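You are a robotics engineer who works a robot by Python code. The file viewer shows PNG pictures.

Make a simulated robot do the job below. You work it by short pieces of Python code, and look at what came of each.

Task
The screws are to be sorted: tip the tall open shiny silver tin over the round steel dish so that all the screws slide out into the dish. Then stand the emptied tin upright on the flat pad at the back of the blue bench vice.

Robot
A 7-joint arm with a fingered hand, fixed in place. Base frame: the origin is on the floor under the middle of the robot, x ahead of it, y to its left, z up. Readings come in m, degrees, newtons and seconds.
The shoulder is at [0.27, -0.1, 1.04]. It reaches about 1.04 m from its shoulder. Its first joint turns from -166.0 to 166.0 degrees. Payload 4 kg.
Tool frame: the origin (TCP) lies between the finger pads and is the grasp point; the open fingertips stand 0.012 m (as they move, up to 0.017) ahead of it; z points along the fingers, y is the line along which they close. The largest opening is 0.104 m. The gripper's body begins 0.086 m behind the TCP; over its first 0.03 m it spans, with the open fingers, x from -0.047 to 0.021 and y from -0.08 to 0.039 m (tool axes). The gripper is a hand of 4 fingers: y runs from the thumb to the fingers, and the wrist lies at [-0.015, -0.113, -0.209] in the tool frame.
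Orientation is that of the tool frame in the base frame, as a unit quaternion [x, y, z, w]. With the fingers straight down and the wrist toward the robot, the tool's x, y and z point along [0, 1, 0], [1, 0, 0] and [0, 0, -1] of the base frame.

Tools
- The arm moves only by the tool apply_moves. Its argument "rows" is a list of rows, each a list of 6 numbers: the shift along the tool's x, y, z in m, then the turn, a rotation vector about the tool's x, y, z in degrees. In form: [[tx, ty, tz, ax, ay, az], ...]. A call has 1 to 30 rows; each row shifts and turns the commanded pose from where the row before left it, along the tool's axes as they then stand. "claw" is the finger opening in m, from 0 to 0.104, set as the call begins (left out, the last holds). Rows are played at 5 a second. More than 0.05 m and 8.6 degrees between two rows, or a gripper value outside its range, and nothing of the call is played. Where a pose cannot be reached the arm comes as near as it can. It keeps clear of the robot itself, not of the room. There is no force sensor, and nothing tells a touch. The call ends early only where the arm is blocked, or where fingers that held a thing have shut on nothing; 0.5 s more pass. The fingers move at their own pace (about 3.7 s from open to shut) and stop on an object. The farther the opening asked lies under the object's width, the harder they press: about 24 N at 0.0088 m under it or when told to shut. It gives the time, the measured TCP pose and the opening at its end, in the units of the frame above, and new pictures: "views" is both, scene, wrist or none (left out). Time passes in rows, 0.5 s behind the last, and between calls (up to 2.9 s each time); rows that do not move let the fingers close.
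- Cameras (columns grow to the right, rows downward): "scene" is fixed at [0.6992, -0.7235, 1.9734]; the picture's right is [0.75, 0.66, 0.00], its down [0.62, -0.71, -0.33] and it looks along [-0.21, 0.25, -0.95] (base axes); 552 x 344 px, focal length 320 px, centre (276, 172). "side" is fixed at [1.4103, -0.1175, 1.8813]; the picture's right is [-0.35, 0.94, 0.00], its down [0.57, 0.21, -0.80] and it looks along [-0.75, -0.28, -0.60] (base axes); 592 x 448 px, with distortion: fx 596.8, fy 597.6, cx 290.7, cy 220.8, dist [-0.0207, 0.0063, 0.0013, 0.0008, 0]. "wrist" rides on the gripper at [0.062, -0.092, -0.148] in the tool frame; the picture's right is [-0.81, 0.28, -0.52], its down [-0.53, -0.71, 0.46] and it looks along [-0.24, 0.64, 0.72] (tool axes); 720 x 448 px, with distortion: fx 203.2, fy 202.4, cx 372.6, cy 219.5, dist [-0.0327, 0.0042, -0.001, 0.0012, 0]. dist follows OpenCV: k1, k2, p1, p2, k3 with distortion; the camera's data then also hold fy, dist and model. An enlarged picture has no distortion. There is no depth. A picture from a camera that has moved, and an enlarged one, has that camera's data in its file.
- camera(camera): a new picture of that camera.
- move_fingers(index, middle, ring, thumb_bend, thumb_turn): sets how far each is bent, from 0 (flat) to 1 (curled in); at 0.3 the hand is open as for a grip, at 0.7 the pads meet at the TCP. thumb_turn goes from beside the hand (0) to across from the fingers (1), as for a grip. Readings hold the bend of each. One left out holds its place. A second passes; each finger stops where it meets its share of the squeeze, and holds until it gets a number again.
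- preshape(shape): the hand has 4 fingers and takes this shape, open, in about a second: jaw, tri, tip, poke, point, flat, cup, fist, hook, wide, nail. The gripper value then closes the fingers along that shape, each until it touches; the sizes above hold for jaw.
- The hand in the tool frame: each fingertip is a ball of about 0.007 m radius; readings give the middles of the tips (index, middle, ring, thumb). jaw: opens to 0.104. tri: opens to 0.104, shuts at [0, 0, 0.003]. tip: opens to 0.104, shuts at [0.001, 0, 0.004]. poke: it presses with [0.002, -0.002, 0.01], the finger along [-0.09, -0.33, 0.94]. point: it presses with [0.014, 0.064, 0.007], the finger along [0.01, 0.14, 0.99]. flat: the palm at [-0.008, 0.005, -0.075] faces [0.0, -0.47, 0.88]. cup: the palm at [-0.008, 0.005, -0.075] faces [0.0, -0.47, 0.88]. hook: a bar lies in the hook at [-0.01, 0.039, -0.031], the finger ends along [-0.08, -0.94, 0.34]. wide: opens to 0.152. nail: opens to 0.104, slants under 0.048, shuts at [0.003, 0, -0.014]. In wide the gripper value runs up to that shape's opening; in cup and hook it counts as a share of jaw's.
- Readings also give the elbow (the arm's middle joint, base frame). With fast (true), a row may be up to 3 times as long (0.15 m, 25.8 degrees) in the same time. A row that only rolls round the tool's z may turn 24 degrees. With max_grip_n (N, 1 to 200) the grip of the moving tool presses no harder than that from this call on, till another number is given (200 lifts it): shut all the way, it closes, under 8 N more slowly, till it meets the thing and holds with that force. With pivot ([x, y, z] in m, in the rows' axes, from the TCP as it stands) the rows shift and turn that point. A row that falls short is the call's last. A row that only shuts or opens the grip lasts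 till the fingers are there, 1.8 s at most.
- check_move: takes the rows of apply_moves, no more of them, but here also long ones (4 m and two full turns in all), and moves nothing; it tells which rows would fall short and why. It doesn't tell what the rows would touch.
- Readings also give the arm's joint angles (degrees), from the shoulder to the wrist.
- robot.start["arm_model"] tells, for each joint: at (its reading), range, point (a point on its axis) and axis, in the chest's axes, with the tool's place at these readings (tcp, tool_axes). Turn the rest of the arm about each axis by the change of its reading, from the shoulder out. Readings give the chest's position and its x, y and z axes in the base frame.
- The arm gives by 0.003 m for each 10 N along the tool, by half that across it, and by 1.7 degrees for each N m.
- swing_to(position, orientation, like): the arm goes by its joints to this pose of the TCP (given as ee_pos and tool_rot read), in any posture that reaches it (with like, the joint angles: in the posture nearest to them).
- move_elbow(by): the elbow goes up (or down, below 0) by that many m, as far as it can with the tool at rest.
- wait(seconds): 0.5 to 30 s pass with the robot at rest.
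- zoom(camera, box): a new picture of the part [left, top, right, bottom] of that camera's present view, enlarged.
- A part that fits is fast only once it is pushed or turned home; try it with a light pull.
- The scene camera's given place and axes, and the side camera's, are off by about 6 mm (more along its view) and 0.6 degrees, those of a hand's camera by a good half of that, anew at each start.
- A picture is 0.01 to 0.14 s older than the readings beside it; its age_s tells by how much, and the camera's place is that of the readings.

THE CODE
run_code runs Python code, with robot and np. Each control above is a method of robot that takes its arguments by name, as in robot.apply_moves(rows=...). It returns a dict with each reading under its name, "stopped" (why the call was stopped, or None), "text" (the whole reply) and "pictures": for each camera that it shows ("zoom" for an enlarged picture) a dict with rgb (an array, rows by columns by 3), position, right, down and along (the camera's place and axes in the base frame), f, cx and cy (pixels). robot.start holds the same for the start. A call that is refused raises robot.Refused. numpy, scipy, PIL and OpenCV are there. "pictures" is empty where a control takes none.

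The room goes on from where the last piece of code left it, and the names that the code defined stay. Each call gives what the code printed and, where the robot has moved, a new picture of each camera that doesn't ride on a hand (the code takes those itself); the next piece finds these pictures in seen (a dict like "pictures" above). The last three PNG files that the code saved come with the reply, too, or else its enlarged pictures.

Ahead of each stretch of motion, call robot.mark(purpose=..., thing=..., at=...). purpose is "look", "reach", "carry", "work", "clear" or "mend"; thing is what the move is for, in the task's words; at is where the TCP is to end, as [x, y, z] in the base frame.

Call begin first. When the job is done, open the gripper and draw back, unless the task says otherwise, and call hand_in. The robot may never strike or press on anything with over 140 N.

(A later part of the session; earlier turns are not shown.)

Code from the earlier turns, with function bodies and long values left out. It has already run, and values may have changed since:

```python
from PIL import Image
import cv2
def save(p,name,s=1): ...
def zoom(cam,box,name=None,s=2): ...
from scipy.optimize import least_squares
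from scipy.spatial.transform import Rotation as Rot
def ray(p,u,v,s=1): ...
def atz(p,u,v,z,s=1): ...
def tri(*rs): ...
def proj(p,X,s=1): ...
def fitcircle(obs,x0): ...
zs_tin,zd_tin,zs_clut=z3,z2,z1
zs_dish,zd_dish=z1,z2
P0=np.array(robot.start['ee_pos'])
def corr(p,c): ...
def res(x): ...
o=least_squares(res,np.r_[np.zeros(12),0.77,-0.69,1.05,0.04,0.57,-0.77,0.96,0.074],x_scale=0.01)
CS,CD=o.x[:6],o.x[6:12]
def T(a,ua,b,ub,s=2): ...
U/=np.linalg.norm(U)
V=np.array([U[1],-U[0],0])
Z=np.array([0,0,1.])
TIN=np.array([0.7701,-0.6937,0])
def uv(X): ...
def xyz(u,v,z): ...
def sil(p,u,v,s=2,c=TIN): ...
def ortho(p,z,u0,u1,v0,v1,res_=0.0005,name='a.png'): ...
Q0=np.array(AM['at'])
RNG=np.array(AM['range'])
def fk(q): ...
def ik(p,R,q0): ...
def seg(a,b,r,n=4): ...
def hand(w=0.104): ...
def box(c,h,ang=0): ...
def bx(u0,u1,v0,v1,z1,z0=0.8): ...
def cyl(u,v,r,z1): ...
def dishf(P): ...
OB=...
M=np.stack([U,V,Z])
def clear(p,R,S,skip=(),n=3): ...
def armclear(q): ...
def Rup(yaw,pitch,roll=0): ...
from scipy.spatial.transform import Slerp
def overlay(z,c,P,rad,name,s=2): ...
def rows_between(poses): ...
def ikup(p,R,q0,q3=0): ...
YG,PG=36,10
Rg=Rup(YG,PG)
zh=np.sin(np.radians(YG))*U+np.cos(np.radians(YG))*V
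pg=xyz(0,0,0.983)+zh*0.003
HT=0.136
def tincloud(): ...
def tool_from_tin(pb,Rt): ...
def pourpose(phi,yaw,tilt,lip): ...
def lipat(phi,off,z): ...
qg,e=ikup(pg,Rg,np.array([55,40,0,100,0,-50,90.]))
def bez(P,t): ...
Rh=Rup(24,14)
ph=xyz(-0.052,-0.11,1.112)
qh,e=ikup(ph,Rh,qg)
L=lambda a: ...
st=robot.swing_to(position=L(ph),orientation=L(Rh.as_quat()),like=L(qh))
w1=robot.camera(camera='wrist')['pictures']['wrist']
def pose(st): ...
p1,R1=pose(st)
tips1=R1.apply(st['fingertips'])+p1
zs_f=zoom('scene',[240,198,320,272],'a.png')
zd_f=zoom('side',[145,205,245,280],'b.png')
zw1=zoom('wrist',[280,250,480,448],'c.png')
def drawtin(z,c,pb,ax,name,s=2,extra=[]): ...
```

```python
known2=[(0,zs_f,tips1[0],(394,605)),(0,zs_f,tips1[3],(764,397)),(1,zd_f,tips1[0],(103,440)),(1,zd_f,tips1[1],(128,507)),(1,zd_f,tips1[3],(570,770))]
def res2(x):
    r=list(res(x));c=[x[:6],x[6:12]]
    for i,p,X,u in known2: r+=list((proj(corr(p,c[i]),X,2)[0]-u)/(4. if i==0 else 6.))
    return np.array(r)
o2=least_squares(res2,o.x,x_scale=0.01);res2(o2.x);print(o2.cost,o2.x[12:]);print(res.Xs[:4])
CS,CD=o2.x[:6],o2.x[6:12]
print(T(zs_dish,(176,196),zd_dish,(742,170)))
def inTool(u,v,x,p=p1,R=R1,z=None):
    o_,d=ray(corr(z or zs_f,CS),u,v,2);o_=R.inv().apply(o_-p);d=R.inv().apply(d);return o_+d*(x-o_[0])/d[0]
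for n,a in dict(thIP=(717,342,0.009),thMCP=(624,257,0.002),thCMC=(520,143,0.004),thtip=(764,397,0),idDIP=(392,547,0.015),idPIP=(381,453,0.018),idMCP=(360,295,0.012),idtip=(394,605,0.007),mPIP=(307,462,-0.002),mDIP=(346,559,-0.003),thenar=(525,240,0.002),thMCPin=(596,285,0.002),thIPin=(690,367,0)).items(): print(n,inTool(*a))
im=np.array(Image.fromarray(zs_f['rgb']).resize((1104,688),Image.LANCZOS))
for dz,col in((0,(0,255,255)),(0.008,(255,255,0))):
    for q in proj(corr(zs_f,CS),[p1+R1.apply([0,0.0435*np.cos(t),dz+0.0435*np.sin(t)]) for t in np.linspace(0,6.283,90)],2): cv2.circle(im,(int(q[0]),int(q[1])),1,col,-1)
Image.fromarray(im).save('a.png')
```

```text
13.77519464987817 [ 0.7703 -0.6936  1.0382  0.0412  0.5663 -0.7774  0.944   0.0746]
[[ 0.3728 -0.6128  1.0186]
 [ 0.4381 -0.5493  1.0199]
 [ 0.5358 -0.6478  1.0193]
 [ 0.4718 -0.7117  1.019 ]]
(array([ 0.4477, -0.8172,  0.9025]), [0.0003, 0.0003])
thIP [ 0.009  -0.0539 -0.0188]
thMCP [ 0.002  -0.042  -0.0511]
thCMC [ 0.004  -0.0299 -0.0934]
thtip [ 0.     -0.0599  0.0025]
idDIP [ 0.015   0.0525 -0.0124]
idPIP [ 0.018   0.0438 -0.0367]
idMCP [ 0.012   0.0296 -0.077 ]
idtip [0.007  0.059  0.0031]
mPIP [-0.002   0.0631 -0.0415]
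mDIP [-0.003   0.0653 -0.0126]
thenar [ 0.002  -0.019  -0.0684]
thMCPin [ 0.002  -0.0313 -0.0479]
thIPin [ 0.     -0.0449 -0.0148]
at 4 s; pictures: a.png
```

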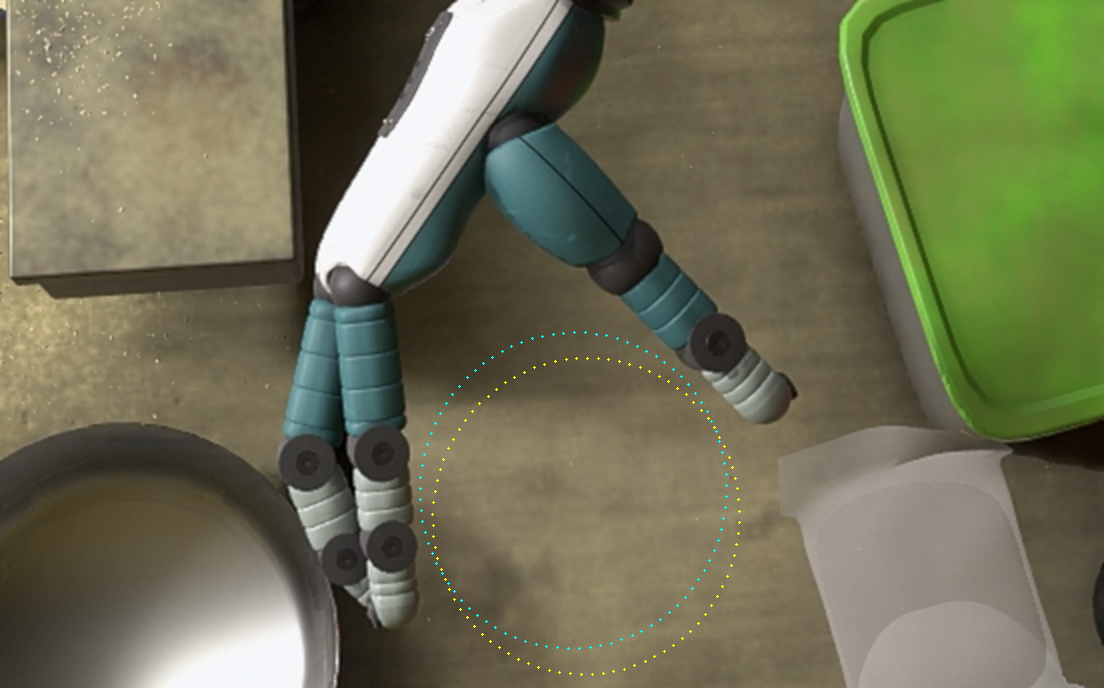

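```python
ZB=0.9025;DISH=uv(o2.x[16:19]);TINC=np.r_[o2.x[12:14],ZB];HT=o2.x[14]-ZB
pg=TINC+Z*0.076-zh*0.003
tin_R=Rg.inv()*Rup(YG,0);tin_p=Rg.inv().apply(TINC-pg)
cmd=(ph,Rh)
def ease(n): t=np.linspace(0,1,n+1)[1:];return 0.5-0.5*np.cos(np.pi*t)
def go(poses,**k):
    global cmd,st
    st=robot.apply_moves(rows=rows_between([cmd]+poses),**k);cmd=poses[-1]
    p,R=pose(st);print(st['text']);print('err',p-cmd[0],np.degrees((cmd[1].inv()*R).as_rotvec()))
    return st
poses=[]
for t in ease(14):
    p=bez([ph,pg-zh*0.075+Z*0.055+U*0.005,pg-zh*0.045+Z*0.01,pg],t);a=bez([[24,14],[29,12],[35,10],[YG,PG]],t);R=Rup(*a);poses.append((p,R))
    print(uv(p),clear(p,R,hand(),skip=['tin']))
print(robot.check_move(rows=rows_between([cmd]+poses))['text'])
robot.mark(purpose='reach',thing='tall open shiny silver tin',at=L(pg))
go(poses)
zs_g=zoom('scene',[255,240,345,320],'a.png')
zd_g=zoom('side',[90,260,270,380],'b.png')
zw_g=zoom('wrist',[260,130,500,400],'c.png')
```

```text
[-0.0516 -0.1082  1.1091] [('v3', 0.045), ('v2', 0.055), ('v1', 0.065)]
[-0.0503 -0.1032  1.1006] [('v3', 0.044), ('v2', 0.051), ('v1', 0.058)]
[-0.0482 -0.0954  1.0875] [('v3', 0.044), ('v2', 0.045), ('v1', 0.047)]
[-0.0454 -0.0857  1.0712] [('v1', 0.035), ('v2', 0.041), ('pad', 0.042)]
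[-0.0417 -0.0748  1.0534] [('v1', 0.025), ('pad', 0.036), ('v2', 0.042)]
[-0.0374 -0.0635  1.0357] [('v1', 0.022), ('pad', 0.038), ('green', 0.039)]
[-0.0324 -0.0523  1.0196] [('v1', 0.025), ('green', 0.031), ('pad', 0.032)]
[-0.0269 -0.0414  1.0059] [('green', 0.027), ('pad', 0.029), ('v1', 0.032)]
[-0.021  -0.0312  0.9954] [('green', 0.025), ('pad', 0.03), ('dish', 0.035)]
[-0.0151 -0.0219  0.9879] [('green', 0.023), ('bag', 0.03), ('pad', 0.032)]
[-0.0097 -0.0139  0.983 ] [('green', 0.021), ('bag', 0.025), ('glove2', 0.031)]
[-0.0054 -0.0077  0.9802] [('green', 0.019), ('bag', 0.022), ('glove2', 0.024)]
[-0.0025 -0.0038  0.9789] [('green', 0.018), ('glove2', 0.019), ('bag', 0.021)]
[-0.0015 -0.0024  0.9785] [('green', 0.018), ('glove2', 0.018), ('jar', 0.02)]
every row is in reach
fingertips at the last pose, as now bent (base frame): [[0.762, -0.751, 0.984], [0.76, -0.752, 0.967], [0.753, -0.75, 0.951], [0.779, -0.635, 0.978]]
t: 7.3
ee_pos: [0.7673, -0.693, 0.9775]
tool_rot: [0.764, -0.065, 0.639, 0.053]
width: 0.104
shape: jaw
bend: [0.3, 0.3, 0.3, 0.3, 0.97]
fingertips: [[0.0069, 0.0578, 0.0029], [-0.0108, 0.0593, 0.0039], [-0.0275, 0.0593, 0.0012], [0.0003, -0.0584, 0.0022]]
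joint angles: [58.4, 44.6, 4.2, 106.9, -9.8, -53.3, 85.7]
elbow: [0.4453, -0.3762, 1.3126]
joints allow a turn about the tool's z of: [210.0, -360.0]
chest position: [0.2722, -0.0028, 1.039]
chest axes: [[1.0, 0.0, -0.0017], [0.0, 1.0, 0.0021], [0.0017, -0.0021, 1.0]]
err [-0.      0.0001 -0.001 ] [-0.276  -0.1924  0.1707]
at 7 s; pictures: scene, side, a.png, b.png, c.png
```

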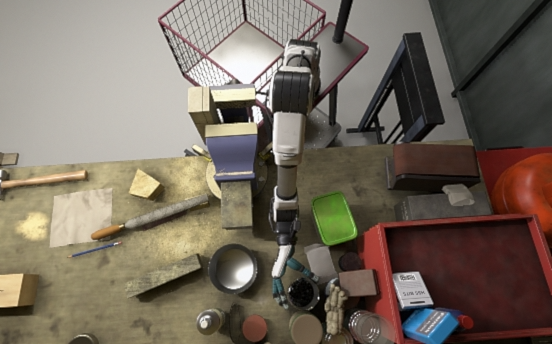

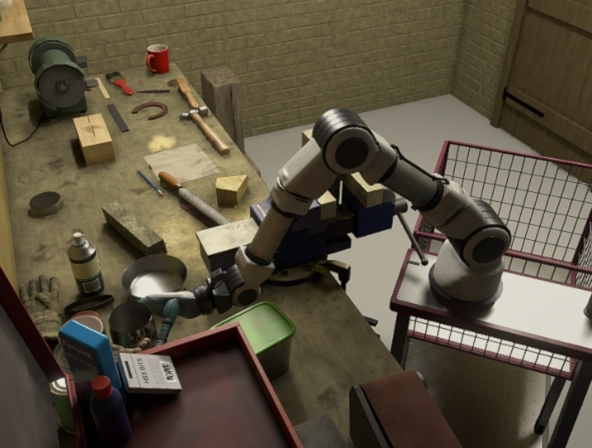

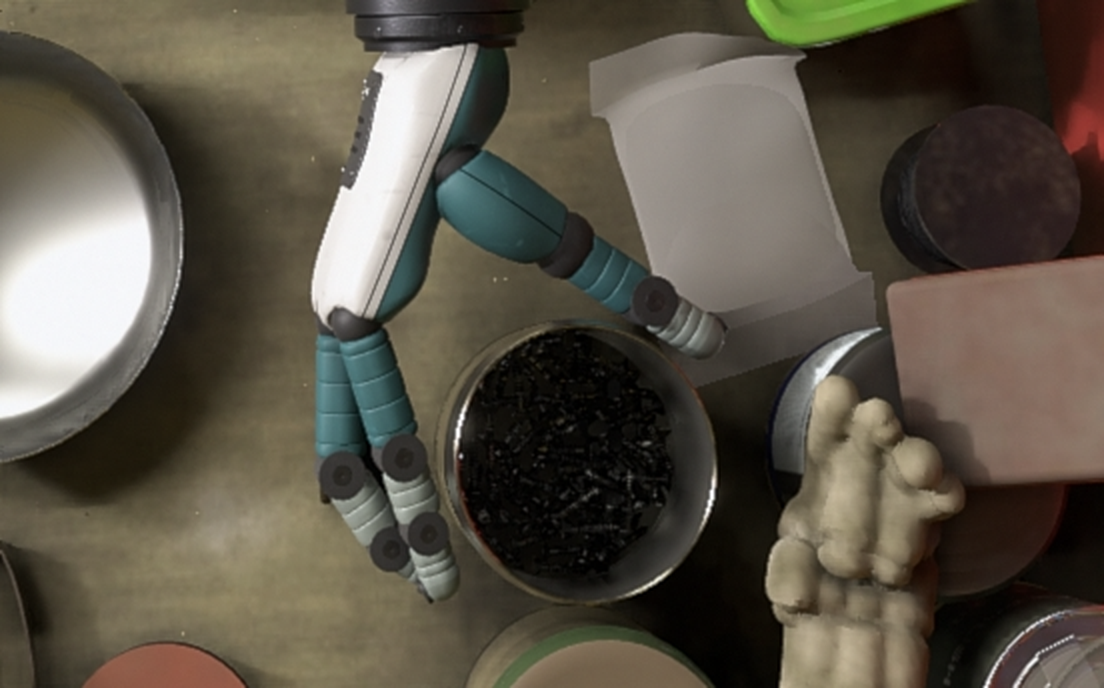

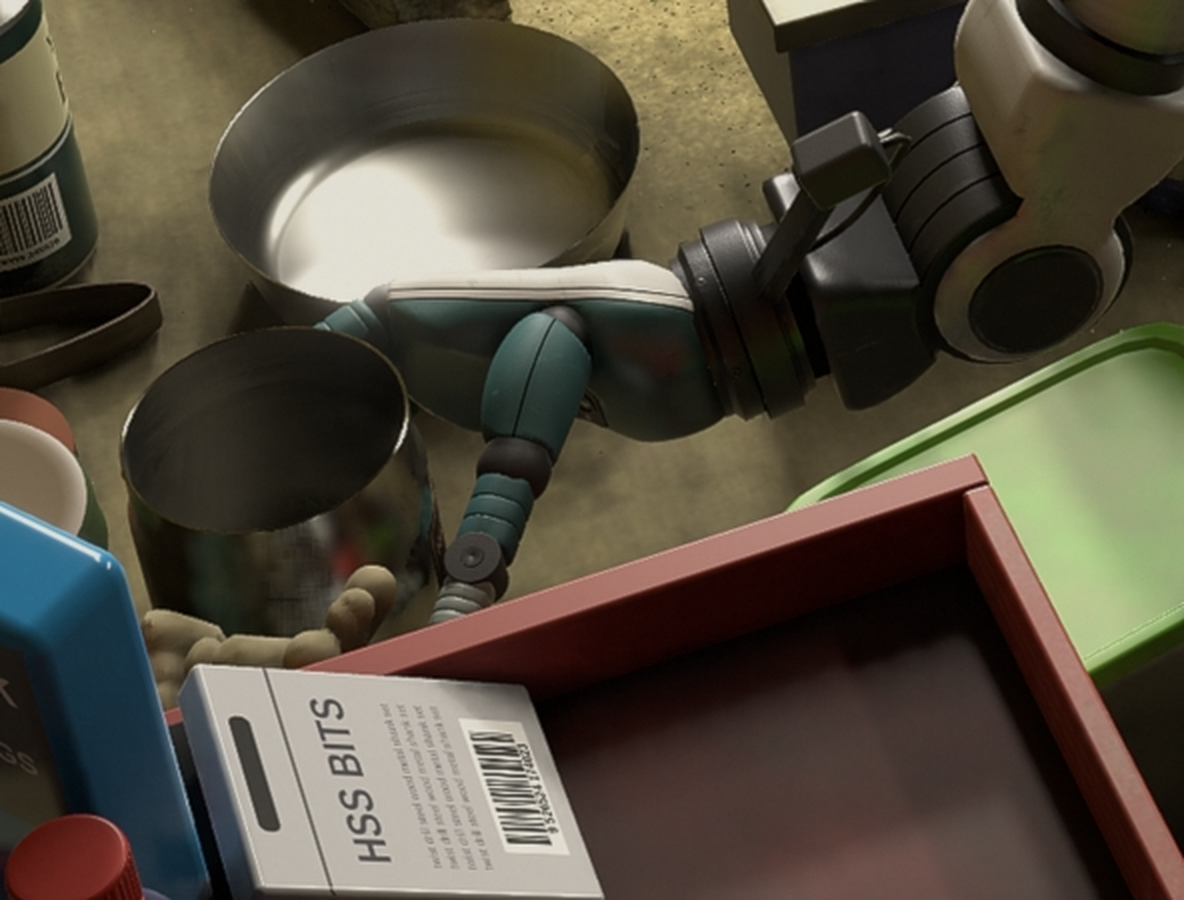

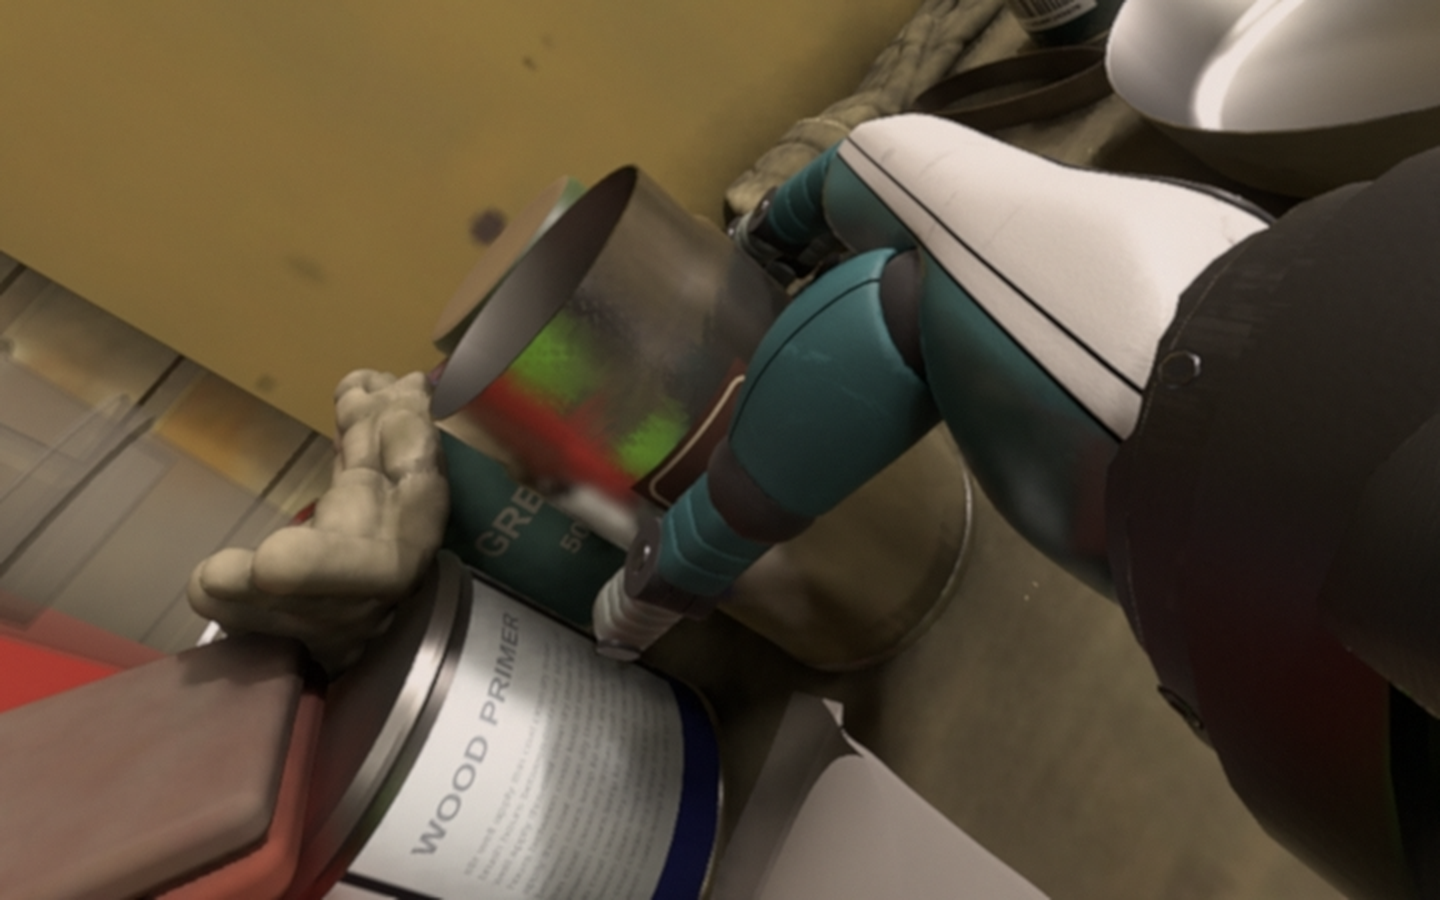

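```python
pg_m,Rg_m=pose(st)
go([cmd],claw=0.0)
zs_g2=zoom('scene',[255,240,345,320],'a.png')
zw_g2=zoom('wrist',[260,130,500,400],'c.png')
```

```text
t: 9.0
ee_pos: [0.7671, -0.693, 0.978]
tool_rot: [0.764, -0.064, 0.639, 0.053]
width: 0.0775
shape: jaw
bend: [0.4, 0.4, 0.4, 0.43, 0.98]
fingertips: [[0.0051, 0.0462, 0.0039], [-0.0108, 0.0469, 0.0042], [-0.0273, 0.0472, 0.0002], [0.0009, -0.0459, 0.0034]]
joint angles: [58.3, 44.6, 4.1, 106.9, -9.8, -53.4, 85.6]
elbow: [0.443, -0.3761, 1.3152]
joints allow a turn about the tool's z of: [210.0, -360.0]
chest position: [0.2722, -0.0028, 1.039]
chest axes: [[1.0, 0.0, -0.0016], [0.0, 1.0, 0.0021], [0.0016, -0.0021, 1.0]]
err [-0.0002  0.0001 -0.0005] [-0.2026 -0.1864  0.0831]
at 9 s; pictures: scene, side, a.png, c.png
```

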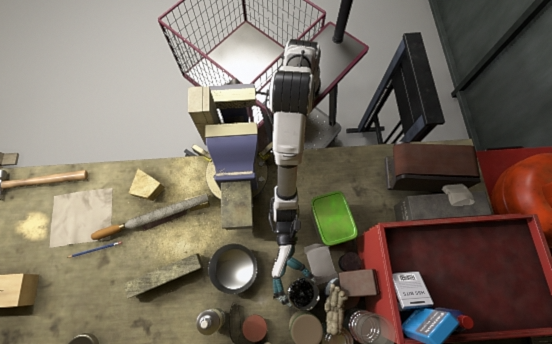

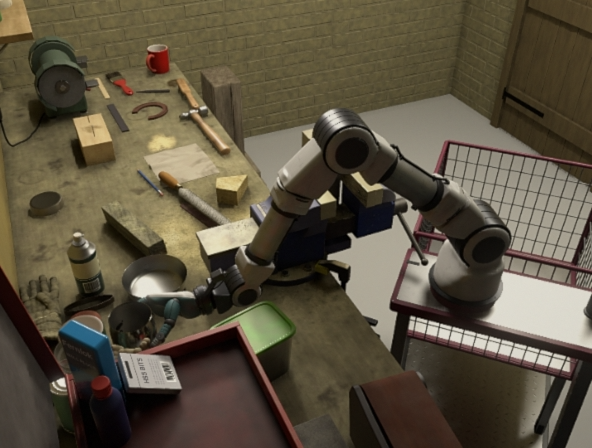

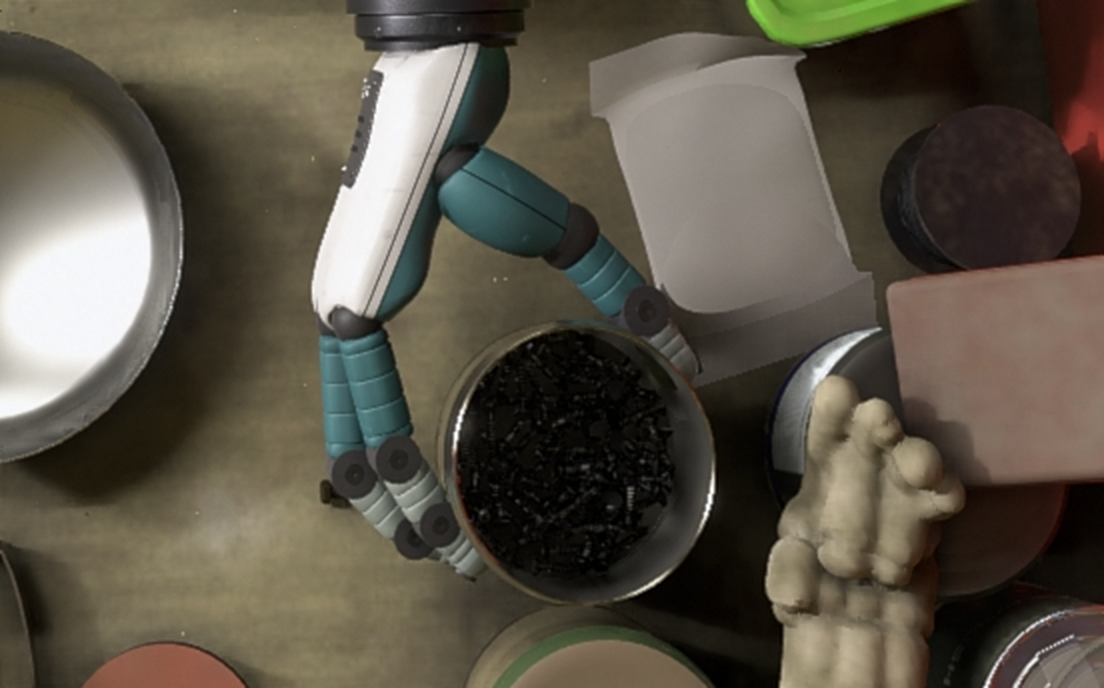

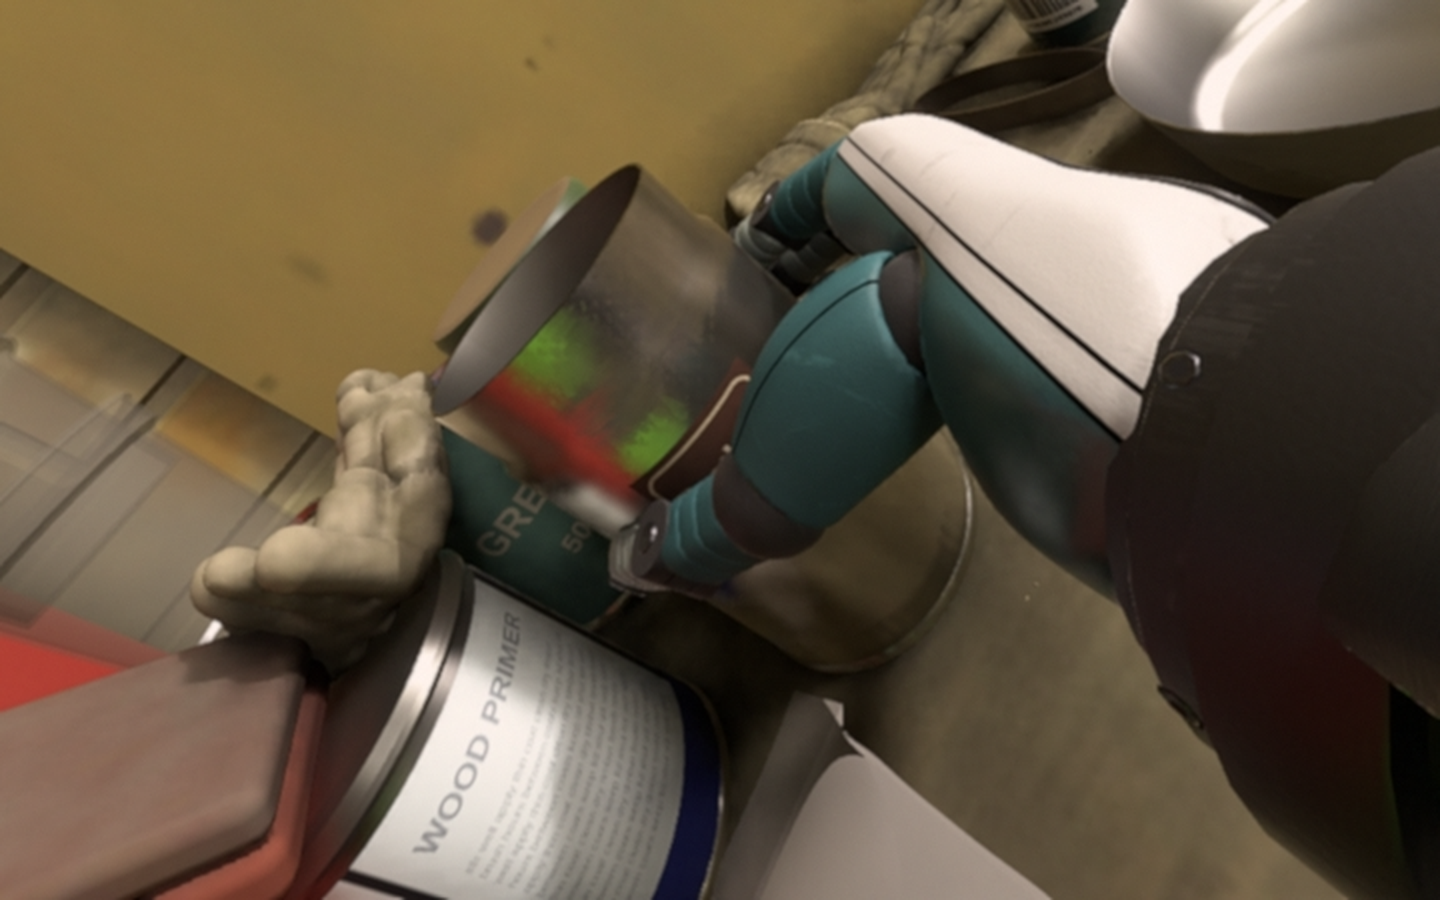

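```python
pg_m,Rg_m=pose(st);q_grip=np.array(st['joint angles'])
tin_R=Rg_m.inv()*Rup(YG,0);tin_p=Rg_m.inv().apply(TINC-pg_m);TC=tincloud();HC=hand(0.082)
CP=np.array(st['chest position']);CA=np.array(st['chest axes']).T
def jac(q):
    p,R,_=fk(q);J=np.zeros((6,7))
    for i in range(7):
        d=np.zeros(7);d[i]=0.01;a,b,_=fk(q+d);J[:,i]=np.r_[a-p,(b*R.inv()).as_rotvec()]/np.radians(0.01)
    return p,R,J
def simik(q,start,poses,W=np.ones(7),bias=None,kb=0.0,sub=4):
    q=np.array(q,float);out=[];prev=start
    for P_ in poses:
        sl=Slerp([0,1],Rot.concatenate([prev[1],P_[1]]))
        for t in np.linspace(0,1,sub+1)[1:]:
            for it in range(2):
                p,R,J=jac(q);e=np.r_[prev[0]+(P_[0]-prev[0])*t-p,(sl(t)*R.inv()).as_rotvec()]
                Ji=(J/W).T@np.linalg.inv((J/W)@J.T+1e-5*np.eye(6));dq=Ji@e
                if bias is not None: dq+=(np.eye(7)-Ji@J)@np.radians(bias-q)*kb/sub/2
                q=np.clip(q+np.degrees(dq),RNG[:,0],RNG[:,1])
        out.append(q.copy());prev=P_
    return np.array(out)
qh_m=[56.1,19.2,-1.9,123.6,1.7,-41.6,81.1]
print(fk(q_grip)[0],pg_m)
print(simik(qh_m,(ph,Rh),poses)[-1])
for b in(Q0,RNG.mean(1),np.array(qh_m)):
    for kb in(0.05,0.3,1.0): print(kb,simik(qh_m,(ph,Rh),poses,bias=b,kb=kb)[-1])
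print(q_grip)
```

```text
[ 0.7668 -0.6926  0.9803] [ 0.7671 -0.693   0.978 ]
[ 57.2249  44.8621   2.5619 106.676  -10.3374 -53.7082  87.0619]
0.05 [ 61.2249  45.1197   7.8369 106.6759 -10.0509 -53.1494  83.193 ]
0.3 [ 66.4453  45.8643  14.768  106.6756  -9.5914 -52.429   77.9708]
1.0 [ 67.2024  46.0124  15.7807 106.6756  -9.5151 -52.3242  77.1895]
0.05 [ 59.3695  44.9674   5.3878 106.6759 -10.1904 -53.4076  84.9977]
0.3 [ 63.9585  45.4501  11.4573 106.6755  -9.8232 -52.7714  80.4896]
1.0 [ 65.3168  45.6628  13.2639 106.675   -9.699  -52.5837  79.1211]
0.05 [ 57.2703  44.8635   2.6216 106.676  -10.3345 -53.7018  87.0184]
0.3 [ 57.3244  44.8652   2.6929 106.6761 -10.3309 -53.6942  86.9665]
1.0 [ 57.3202  44.8649   2.6875 106.6763 -10.331  -53.6947  86.9703]
[ 58.3  44.6   4.1 106.9  -9.8 -53.4  85.6]
at 9 s; pictures: none, as the robot has not moved
```

```python
for z_ in(0.905,0.92,0.935,0.95,0.965): print(z_,[round(float(np.linalg.norm((atz(corr(zs_tin,CS),*pt,z_,2)-TINC)[:2])),4) for pt in[(682,345),(668,420),(632,485),(560,548),(665,250)]])
for k in list(OB):
    if k=='tin': del OB[k]
def tinstate(p,R):
    pb=p+R.apply(tin_p);ax=(R*tin_R).apply([1,0,0]);tilt=np.degrees(np.arccos(np.clip(ax[2],-1,1)))
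    d=ax*[1,1,0];d=d/max(np.linalg.norm(d),1e-9);dn=-Z+ax*ax[2];dn/=max(np.linalg.norm(dn),1e-9)
    return pb,ax,tilt,d,pb+HT*ax+0.0412*dn
def mind(p,R,S,keys):
    P=(R.apply(S[:,:3])+p-TIN)@M.T
    return np.array([(OB[k](P)-S[:,3]).min() for k in keys])
TL=np.array([4,12,22,33,45,57,69,80,90,100,110,120,130,140.])
LZ=dict(zip([69,80,90,100,110,120,130,140],[0.995,0.982,0.973,0.966,0.962,0.962,0.964,0.968]))
p_l,R_l=pg+Z*0.035-V*0.008-U*0.004,Rup(35,PG);q_l,_=ikup(p_l,R_l,q_grip,q3=4)
keys=['pad','v1','v2','v3','dish','green','spray','jar','bench'];TCs=TC[::3]
def perk(q,k):
    p,R,pts=fk(q);pb,ax,tilt,d,lip=tinstate(p,R);r=[(tilt-TL[k])*5]
    if TL[k] in LZ:
        e=lip-(xyz(DISH[0],DISH[1]+0.002,LZ[TL[k]])-0.027*d);r+=list(e*(3000 if TL[k]>=80 else 800))
    else: r+=[0,0,0]
    r+=list(np.maximum(0,np.array([.026,.03,.03,.03,.014,.025,.03,.02,.03])-mind(p,R,HC,keys))*2500)
    r+=list(np.maximum(0,np.array([.02,.015,.012,.025])-mind(p,R,TCs,['pad','dish','jar','bench']))*2500)
    r+=[(q[2]-4)*0.3,max(0,q[6]-150)*1.0,max(0,abs(q[4])-35)*np.exp(-(q[5]/15)**2)*1.0]
    return r
N=len(TL)
def rr(x):
    Q=x.reshape(N,7);A=np.vstack([q_grip,q_l,Q])
    return np.r_[np.concatenate([perk(Q[k],k) for k in range(N)]),(np.diff(A,2,axis=0)*1.2).ravel(),(np.diff(A[1:],axis=0)*0.5).ravel()]
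X0=np.array([q_l+(np.array([78,39,0,91,75,60,122])-q_l)*t for t in (TL/140)])
m=len(perk(X0[0],0));Sp=np.vstack([np.kron(np.eye(N),np.ones((m,7))),np.kron(np.eye(N)+np.eye(N,k=-1)+np.eye(N,k=-2),np.eye(7)),np.kron(np.eye(N)+np.eye(N,k=-1),np.eye(7))])
import time;t0=time.time()
oo=least_squares(rr,X0.ravel(),jac_sparsity=Sp,max_nfev=80);print(oo.cost,time.time()-t0)
QP=oo.x.reshape(N,7)
def desc(p,R):
    pb,ax,tilt,d,lip=tinstate(p,R);phi=np.degrees(np.arctan2(d@V,-d@U))
    zz=(Rot.from_rotvec(-np.cross(Z,d)*np.radians(tilt))*R*tin_R).apply([0,0,1]);yaw=np.degrees(np.arctan2(zz@U,zz@V))
    return 'tilt %.0f phi %.0f yaw %.0f lip %s'%(tilt,phi,yaw,np.round(uv(lip)-DISH,3))
for q in QP:
    p,R,_=fk(q);print(np.round(q),np.round(uv(p),3),desc(p,R),clear(p,R,HC,n=2),clear(p,R,TC,n=1),armclear(q))
```

```text
0.905 [0.0425, 0.0425, 0.0425, 0.0431, 0.0424]
0.92 [0.0408, 0.0408, 0.0409, 0.0418, 0.0408]
0.935 [0.0391, 0.0391, 0.0393, 0.0405, 0.0393]
0.95 [0.0374, 0.0374, 0.0377, 0.0393, 0.0378]
0.965 [0.0357, 0.0357, 0.0361, 0.038, 0.0364]
304.51018420373686 4.047002077102661
[ 58.  37.   3. 110.  -6. -47.  89.] [-0.02  -0.016  1.036] tilt 4 phi 11 yaw 32 lip [0.141 0.079 0.149] [('green', 0.025), ('glove2', 0.042)] [('bag', 0.014)] [('green', 0.03)]
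[ 58.  35.   3. 111.  -2. -43.  94.] [-0.033 -0.022  1.044] tilt 12 phi 11 yaw 27 lip [0.12  0.075 0.151] [('green', 0.031), ('glove2', 0.054)] [('jar', 0.028)] [('green', 0.036)]
[ 57.  33.   3. 111.   4. -38. 100.] [-0.047 -0.029  1.045] tilt 22 phi 8 yaw 21 lip [0.097 0.067 0.141] [('green', 0.036), ('dish', 0.053)] [('jar', 0.036)] [('green', 0.041)]
[ 57.  32.   2. 111.  11. -32. 107.] [-0.063 -0.037  1.04 ] tilt 33 phi 4 yaw 14 lip [0.074 0.055 0.125] [('dish', 0.04), ('green', 0.043)] [('jar', 0.043)] [('green', 0.048)]
[ 56.  31.   1. 111.  18. -26. 114.] [-0.078 -0.046  1.031] tilt 45 phi -1 yaw 6 lip [0.054 0.04  0.101] [('dish', 0.03), ('pad', 0.042)] [('bench', 0.043)] [('green', 0.055)]
[ 56.  30.   1. 111.  24. -19. 121.] [-0.093 -0.055  1.022] tilt 57 phi -6 yaw -3 lip [0.038 0.024 0.076] [('dish', 0.022), ('pad', 0.031)] [('bench', 0.039)] [('green', 0.067)]
[ 57.  30.   0. 109.  30. -10. 128.] [-0.104 -0.061  1.014] tilt 69 phi -11 yaw -13 lip [0.029 0.012 0.053] [('dish', 0.014), ('pad', 0.025)] [('dish', 0.032)] [('v1', 0.081)]
[ 59.  29.   1. 105.  35.  -1. 133.] [-0.112 -0.06   1.014] tilt 80 phi -15 yaw -21 lip [0.027 0.009 0.039] [('dish', 0.012), ('pad', 0.026)] [('dish', 0.029)] [('v3', 0.084)]
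[ 62.  30.   2. 102.  40.   9. 137.] [-0.12  -0.058  1.015] tilt 90 phi -18 yaw -29 lip [0.026 0.01  0.029] [('dish', 0.014), ('pad', 0.027)] [('dish', 0.027)] [('v3', 0.081)]
[ 65.  31.   3.  98.  45.  17. 140.] [-0.129 -0.055  1.018] tilt 100 phi -22 yaw -38 lip [0.025 0.012 0.022] [('dish', 0.018), ('pad', 0.03)] [('dish', 0.028)] [('v3', 0.077)]
[ 69.  32.   4.  95.  51.  25. 142.] [-0.141 -0.053  1.022] tilt 110 phi -27 yaw -48 lip [0.024 0.014 0.018] [('dish', 0.025), ('pad', 0.033)] [('dish', 0.031)] [('v3', 0.072)]
[ 72.  33.   5.  93.  58.  32. 144.] [-0.154 -0.052  1.029] tilt 120 phi -34 yaw -60 lip [0.022 0.017 0.018] [('dish', 0.036), ('pad', 0.039)] [('dish', 0.036)] [('v3', 0.067)]
[ 76.  34.   6.  91.  65.  38. 146.] [-0.168 -0.053  1.036] tilt 130 phi -42 yaw -77 lip [0.02 0.02 0.02] [('pad', 0.043), ('dish', 0.048)] [('dish', 0.043)] [('v3', 0.061)]
[ 81.  36.   8.  90.  73.  45. 149.] [-0.183 -0.057  1.042] tilt 140 phi -54 yaw -101 lip [0.016 0.024 0.024] [('pad', 0.046), ('dish', 0.063)] [('dish', 0.048)] [('v3', 0.051)]
at 9 s; pictures: none, as the robot has not moved
```

```python
from scipy.interpolate import PchipInterpolator as PI, CubicSpline
from scipy.spatial.transform import RotationSpline
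tk=[45,57,69,80,90,100,110,120,130,140,150]
fphi=PI(tk,[-1,-6,-11,-15,-18,-21,-24,-27,-30,-33,-36]);fyaw=PI(tk,[6,-3,-12.5,-21,-29,-37,-44.5,-52,-59.5,-67,-75])
foff=PI(tk,[0.054,0.039,0.030,0.028,0.027,0.027,0.026,0.025,0.023,0.021,0.02]);flat=PI(tk,[0.039,0.02,0.007,0.002,0.001,0.001,0.001,0.001,0.001,0.001,0.001])
fz=PI(tk,DISH[2]+np.array([0.101,0.076,0.054,0.039,0.028,0.019,0.013,0.011,0.011,0.012,0.013]))
def pour(t): return pourpose(float(fphi(t)),float(fyaw(t)),t,lipat(float(fphi(t)),float(foff(t)),float(fz(t)))+V*float(flat(t)))
K=[(pg,Rg),(pg+Z*0.018-V*0.003-U*0.001,Rg),(pg+Z*0.04-V*0.007-U*0.007,Rup(35,PG))]+[fk(q)[:2] for q in QP[:4]]+[pour(45)]
sk=np.r_[0,np.cumsum([np.hypot(np.linalg.norm(b[0]-a[0]),(a[1].inv()*b[1]).magnitude()*0.1) for a,b in zip(K[:-1],K[1:])])];sk/=sk[-1]
ps=CubicSpline(sk,[k[0] for k in K],bc_type='natural');rs=RotationSpline(sk,Rot.concatenate([k[1] for k in K]))
def trap(n,a=3,b=3):
    v=np.ones(n)
    for i in range(a):v[i]=(i+0.7)/(a+0.7)
    for i in range(b):v[-1-i]=(i+0.7)/(b+0.7)
    return np.cumsum(v)/v.sum()
A1=[(ps(t),rs(t)) for t in trap(16)]
A2=[pour(45+t*(92-45)) for t in trap(14,2,4)];A3=[pour(92+t*(135-92)) for t in trap(28,1,2)]
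for P_ in A1+A2+A3[::3]: print(desc(*P_),clear(*P_,HC,n=2),clear(*P_,TC,skip=['bag','bench'],n=2))
for b,kb in((None,0),(Q0,0.02),(RNG.mean(1),0.03),(RNG.mean(1),0.1)):
    Qs=simik(q_grip,cmd,A1+A2+A3,bias=b,kb=kb,sub=2);print(kb);print(np.round(Qs[[15,20,23,26,29,36,43,50,57]]),armclear(Qs[-1]))
print(robot.check_move(rows=rows_between([cmd]+(A1+A2+A3)[1::2]))['text'])
```

```text
tilt 0 phi -67 yaw 36 lip [0.188 0.046 0.097] [('green', 0.018), ('jar', 0.02)] [('jar', 0.005), ('glove', 0.016)]
tilt 0 phi -59 yaw 36 lip [0.183 0.047 0.103] [('green', 0.018), ('jar', 0.021)] [('jar', 0.006), ('glove', 0.017)]
tilt 0 phi -71 yaw 36 lip [0.189 0.042 0.113] [('green', 0.018), ('jar', 0.023)] [('jar', 0.007), ('glove', 0.018)]
tilt 0 phi -124 yaw 36 lip [0.223 0.044 0.126] [('green', 0.019), ('jar', 0.027)] [('jar', 0.009), ('glove', 0.022)]
tilt 0 phi -9 yaw 35 lip [0.154 0.069 0.139] [('green', 0.021), ('jar', 0.033)] [('jar', 0.013), ('glove', 0.027)]
tilt 3 phi 10 yaw 33 lip [0.145 0.08  0.147] [('green', 0.024), ('glove2', 0.039)] [('jar', 0.017), ('glove', 0.033)]
tilt 7 phi 12 yaw 30 lip [0.134 0.078 0.151] [('green', 0.027), ('glove2', 0.046)] [('jar', 0.022), ('glove', 0.037)]
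tilt 12 phi 11 yaw 27 lip [0.121 0.075 0.151] [('green', 0.03), ('glove2', 0.054)] [('jar', 0.027), ('glove', 0.041)]
tilt 17 phi 10 yaw 24 lip [0.109 0.071 0.147] [('green', 0.033), ('pad', 0.059)] [('jar', 0.032), ('glove2', 0.044)]
tilt 22 phi 8 yaw 21 lip [0.097 0.066 0.141] [('green', 0.036), ('dish', 0.053)] [('jar', 0.036), ('glove2', 0.046)]
tilt 27 phi 6 yaw 17 lip [0.085 0.061 0.134] [('green', 0.039), ('dish', 0.047)] [('jar', 0.039), ('glove2', 0.05)]
tilt 33 phi 4 yaw 14 lip [0.075 0.055 0.125] [('dish', 0.041), ('green', 0.042)] [('jar', 0.042), ('glove2', 0.054)]
tilt 38 phi 2 yaw 11 lip [0.065 0.049 0.116] [('dish', 0.035), ('green', 0.045)] [('jar', 0.045), ('glove2', 0.058)]
tilt 42 phi 0 yaw 8 lip [0.059 0.044 0.108] [('dish', 0.032), ('pad', 0.046)] [('jar', 0.047), ('glove2', 0.061)]
tilt 44 phi -1 yaw 7 lip [0.055 0.041 0.103] [('dish', 0.03), ('pad', 0.043)] [('jar', 0.048), ('dish', 0.06)]
tilt 45 phi -1 yaw 6 lip [0.054 0.04  0.101] [('dish', 0.029), ('pad', 0.042)] [('jar', 0.049), ('dish', 0.059)]
tilt 46 phi -1 yaw 5 lip [0.052 0.038 0.099] [('dish', 0.029), ('pad', 0.041)] [('jar', 0.049), ('dish', 0.057)]
tilt 49 phi -3 yaw 3 lip [0.048 0.034 0.093] [('dish', 0.027), ('pad', 0.038)] [('jar', 0.051), ('dish', 0.054)]
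tilt 53 phi -4 yaw -0 lip [0.043 0.029 0.083] [('dish', 0.025), ('pad', 0.033)] [('dish', 0.048), ('jar', 0.053)]
tilt 58 phi -6 yaw -3 lip [0.038 0.023 0.075] [('dish', 0.022), ('pad', 0.03)] [('dish', 0.044), ('jar', 0.055)]
tilt 62 phi -8 yaw -7 lip [0.034 0.019 0.066] [('dish', 0.019), ('pad', 0.028)] [('dish', 0.039), ('jar', 0.056)]
tilt 66 phi -10 yaw -10 lip [0.031 0.014 0.058] [('dish', 0.017), ('pad', 0.026)] [('dish', 0.035), ('jar', 0.058)]
tilt 71 phi -12 yaw -14 lip [0.029 0.012 0.051] [('dish', 0.014), ('pad', 0.025)] [('dish', 0.032), ('jar', 0.058)]
tilt 75 phi -13 yaw -17 lip [0.028 0.01  0.045] [('dish', 0.012), ('pad', 0.026)] [('dish', 0.03), ('jar', 0.057)]
tilt 79 phi -15 yaw -21 lip [0.027 0.009 0.04 ] [('dish', 0.012), ('pad', 0.026)] [('dish', 0.029), ('jar', 0.057)]
tilt 84 phi -16 yaw -24 lip [0.026 0.009 0.035] [('dish', 0.012), ('pad', 0.026)] [('dish', 0.027), ('jar', 0.058)]
tilt 87 phi -17 yaw -27 lip [0.026 0.009 0.031] [('dish', 0.012), ('pad', 0.026)] [('dish', 0.026), ('jar', 0.059)]
tilt 90 phi -18 yaw -29 lip [0.026 0.009 0.028] [('dish', 0.012), ('pad', 0.026)] [('dish', 0.026), ('jar', 0.059)]
tilt 91 phi -18 yaw -30 lip [0.026 0.01  0.027] [('dish', 0.013), ('pad', 0.026)] [('dish', 0.026), ('jar', 0.06)]
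tilt 92 phi -19 yaw -31 lip [0.026 0.01  0.026] [('dish', 0.013), ('pad', 0.026)] [('dish', 0.025), ('jar', 0.06)]
tilt 93 phi -19 yaw -31 lip [0.026 0.01  0.025] [('dish', 0.013), ('pad', 0.026)] [('dish', 0.025), ('jar', 0.06)]
tilt 98 phi -20 yaw -35 lip [0.025 0.01  0.021] [('dish', 0.015), ('pad', 0.026)] [('dish', 0.025), ('jar', 0.063)]
tilt 102 phi -22 yaw -39 lip [0.025 0.011 0.017] [('dish', 0.016), ('pad', 0.025)] [('dish', 0.025), ('jar', 0.066)]
tilt 107 phi -23 yaw -43 lip [0.024 0.011 0.014] [('dish', 0.018), ('pad', 0.025)] [('dish', 0.025), ('jar', 0.07)]
tilt 112 phi -25 yaw -46 lip [0.023 0.012 0.012] [('dish', 0.022), ('pad', 0.025)] [('dish', 0.027), ('jar', 0.074)]
tilt 117 phi -26 yaw -50 lip [0.023 0.012 0.011] [('pad', 0.025), ('dish', 0.025)] [('dish', 0.03), ('spray', 0.076)]
tilt 122 phi -28 yaw -54 lip [0.022 0.012 0.011] [('pad', 0.025), ('dish', 0.03)] [('dish', 0.034), ('spray', 0.075)]
tilt 127 phi -29 yaw -57 lip [0.021 0.012 0.011] [('pad', 0.024), ('dish', 0.034)] [('dish', 0.037), ('spray', 0.075)]
tilt 132 phi -31 yaw -61 lip [0.019 0.012 0.011] [('pad', 0.022), ('dish', 0.039)] [('dish', 0.04), ('wood', 0.072)]
tilt 135 phi -32 yaw -63 lip [0.019 0.012 0.011] [('pad', 0.02), ('dish', 0.042)] [('dish', 0.043), ('wood', 0.069)]
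0
[[ 62.  31.   9. 111.  21. -27. 107.]
 [ 63.  30.   8. 110.  34. -17. 114.]
 [ 61.  29.   5. 107.  45.  -6. 117.]
 [ 58.  30.  -3. 103.  52.   7. 123.]
 [ 58.  30.  -4. 101.  53.  12. 126.]
 [ 62.  31.  -4.  98.  56.  23. 131.]
 [ 67.  32.  -1.  95.  61.  32. 133.]
 [ 74.  34.   1.  93.  67.  42. 133.]
 [ 79.  36.   4.  91.  72.  50. 133.]] [('v3', 0.051)]
0.02
[[ 64.  31.  11. 111.  23. -28. 105.]
 [ 65.  30.  11. 110.  37. -18. 110.]
 [ 63.  30.   7. 107.  49.  -7. 112.]
 [ 55.  30.  -6. 103.  59.   8. 117.]
 [ 54.  30. -10. 101.  60.  14. 120.]
 [ 54.  32. -14.  98.  64.  26. 126.]
 [ 58.  33. -15.  95.  69.  38. 128.]
 [ 63.  35. -14.  93.  75.  48. 130.]
 [ 68.  37. -12.  91.  79.  57. 131.]] [('v3', 0.064)]
0.03
[[ 65.  31.  12. 111.  23. -28. 105.]
 [ 65.  30.  12. 110.  37. -18. 110.]
 [ 63.  30.   7. 107.  51.  -7. 111.]
 [ 55.  30.  -7. 103.  60.   9. 116.]
 [ 53.  30. -11. 101.  62.  15. 119.]
 [ 53.  32. -15.  98.  65.  27. 125.]
 [ 58.  33. -14.  95.  69.  38. 129.]
 [ 64.  35. -12.  93.  74.  48. 131.]
 [ 70.  37.  -9.  91.  78.  56. 131.]] [('v3', 0.061)]
0.1
[[ 67.  32.  15. 111.  25. -28. 102.]
 [ 68.  31.  15. 110.  40. -19. 106.]
 [ 65.  30.  10. 107.  55.  -8. 106.]
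 [ 50.  30. -13. 103.  68.  11. 109.]
 [ 48.  31. -18. 101.  68.  18. 115.]
 [ 49.  32. -21.  98.  68.  29. 123.]
 [ 56.  33. -18.  95.  71.  39. 128.]
 [ 64.  35. -13.  93.  74.  48. 130.]
 [ 71.  37.  -8.  91.  78.  55. 131.]] [('v3', 0.061)]
every row is in reach
fingertips at the last pose, as now bent (base frame): [[0.62, -0.742, 0.995], [0.631, -0.736, 1.008], [0.638, -0.729, 1.022], [0.58, -0.8, 1.055]]
at 9 s; pictures: scene, side
```

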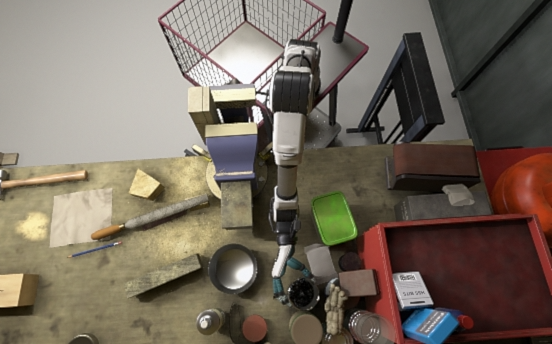

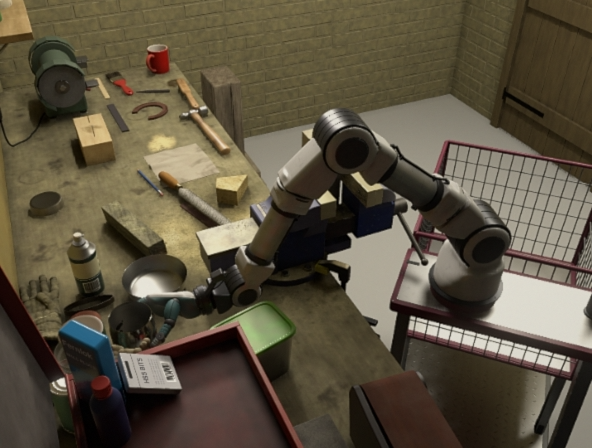

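```python
robot.mark(purpose='carry',thing='tall open shiny silver tin',at=L(A1[-1][0]))
go(A1)
def look(sbox=[190,210,340,320],dbox=[80,210,240,340]):
    global zs_,zd_,zw_
    p,R=pose(st);pb,ax,tilt,d,lip=tinstate(p,R);print(desc(p,R))
    zs_=zoom('scene',sbox);zd_=zoom('side',dbox);zw_=zoom('wrist',[260,130,500,400],'c.png')
    drawtin(zs_,CS,pb,ax,'a.png',extra=[lip]);drawtin(zd_,CD,pb,ax,'b.png',extra=[lip])
look()
```

```text
t: 12.7
ee_pos: [0.6824, -0.7149, 1.0311]
tool_rot: [0.556, -0.461, 0.689, -0.061]
width: 0.0785
shape: jaw
bend: [0.4, 0.4, 0.39, 0.43, 0.99]
fingertips: [[0.0051, 0.0462, 0.0039], [-0.0108, 0.0469, 0.0042], [-0.0273, 0.0472, 0.0002], [-0.0002, -0.0464, 0.0032]]
joint angles: [62.3, 30.9, 9.0, 111.5, 22.2, -27.1, 107.0]
elbow: [0.3925, -0.3196, 1.3838]
joints allow a turn about the tool's z of: [300.0, -360.0]
chest position: [0.2722, -0.0027, 1.039]
chest axes: [[1.0, 0.0, -0.0017], [0.0, 1.0, 0.002], [0.0017, -0.002, 1.0]]
err [ 0.0001  0.0013 -0.0002] [-0.2047  0.1629  0.0362]
tilt 45 phi -1 yaw 6 lip [0.055 0.039 0.101]
at 13 s; pictures: scene, side, c.png, a.png, b.png
```

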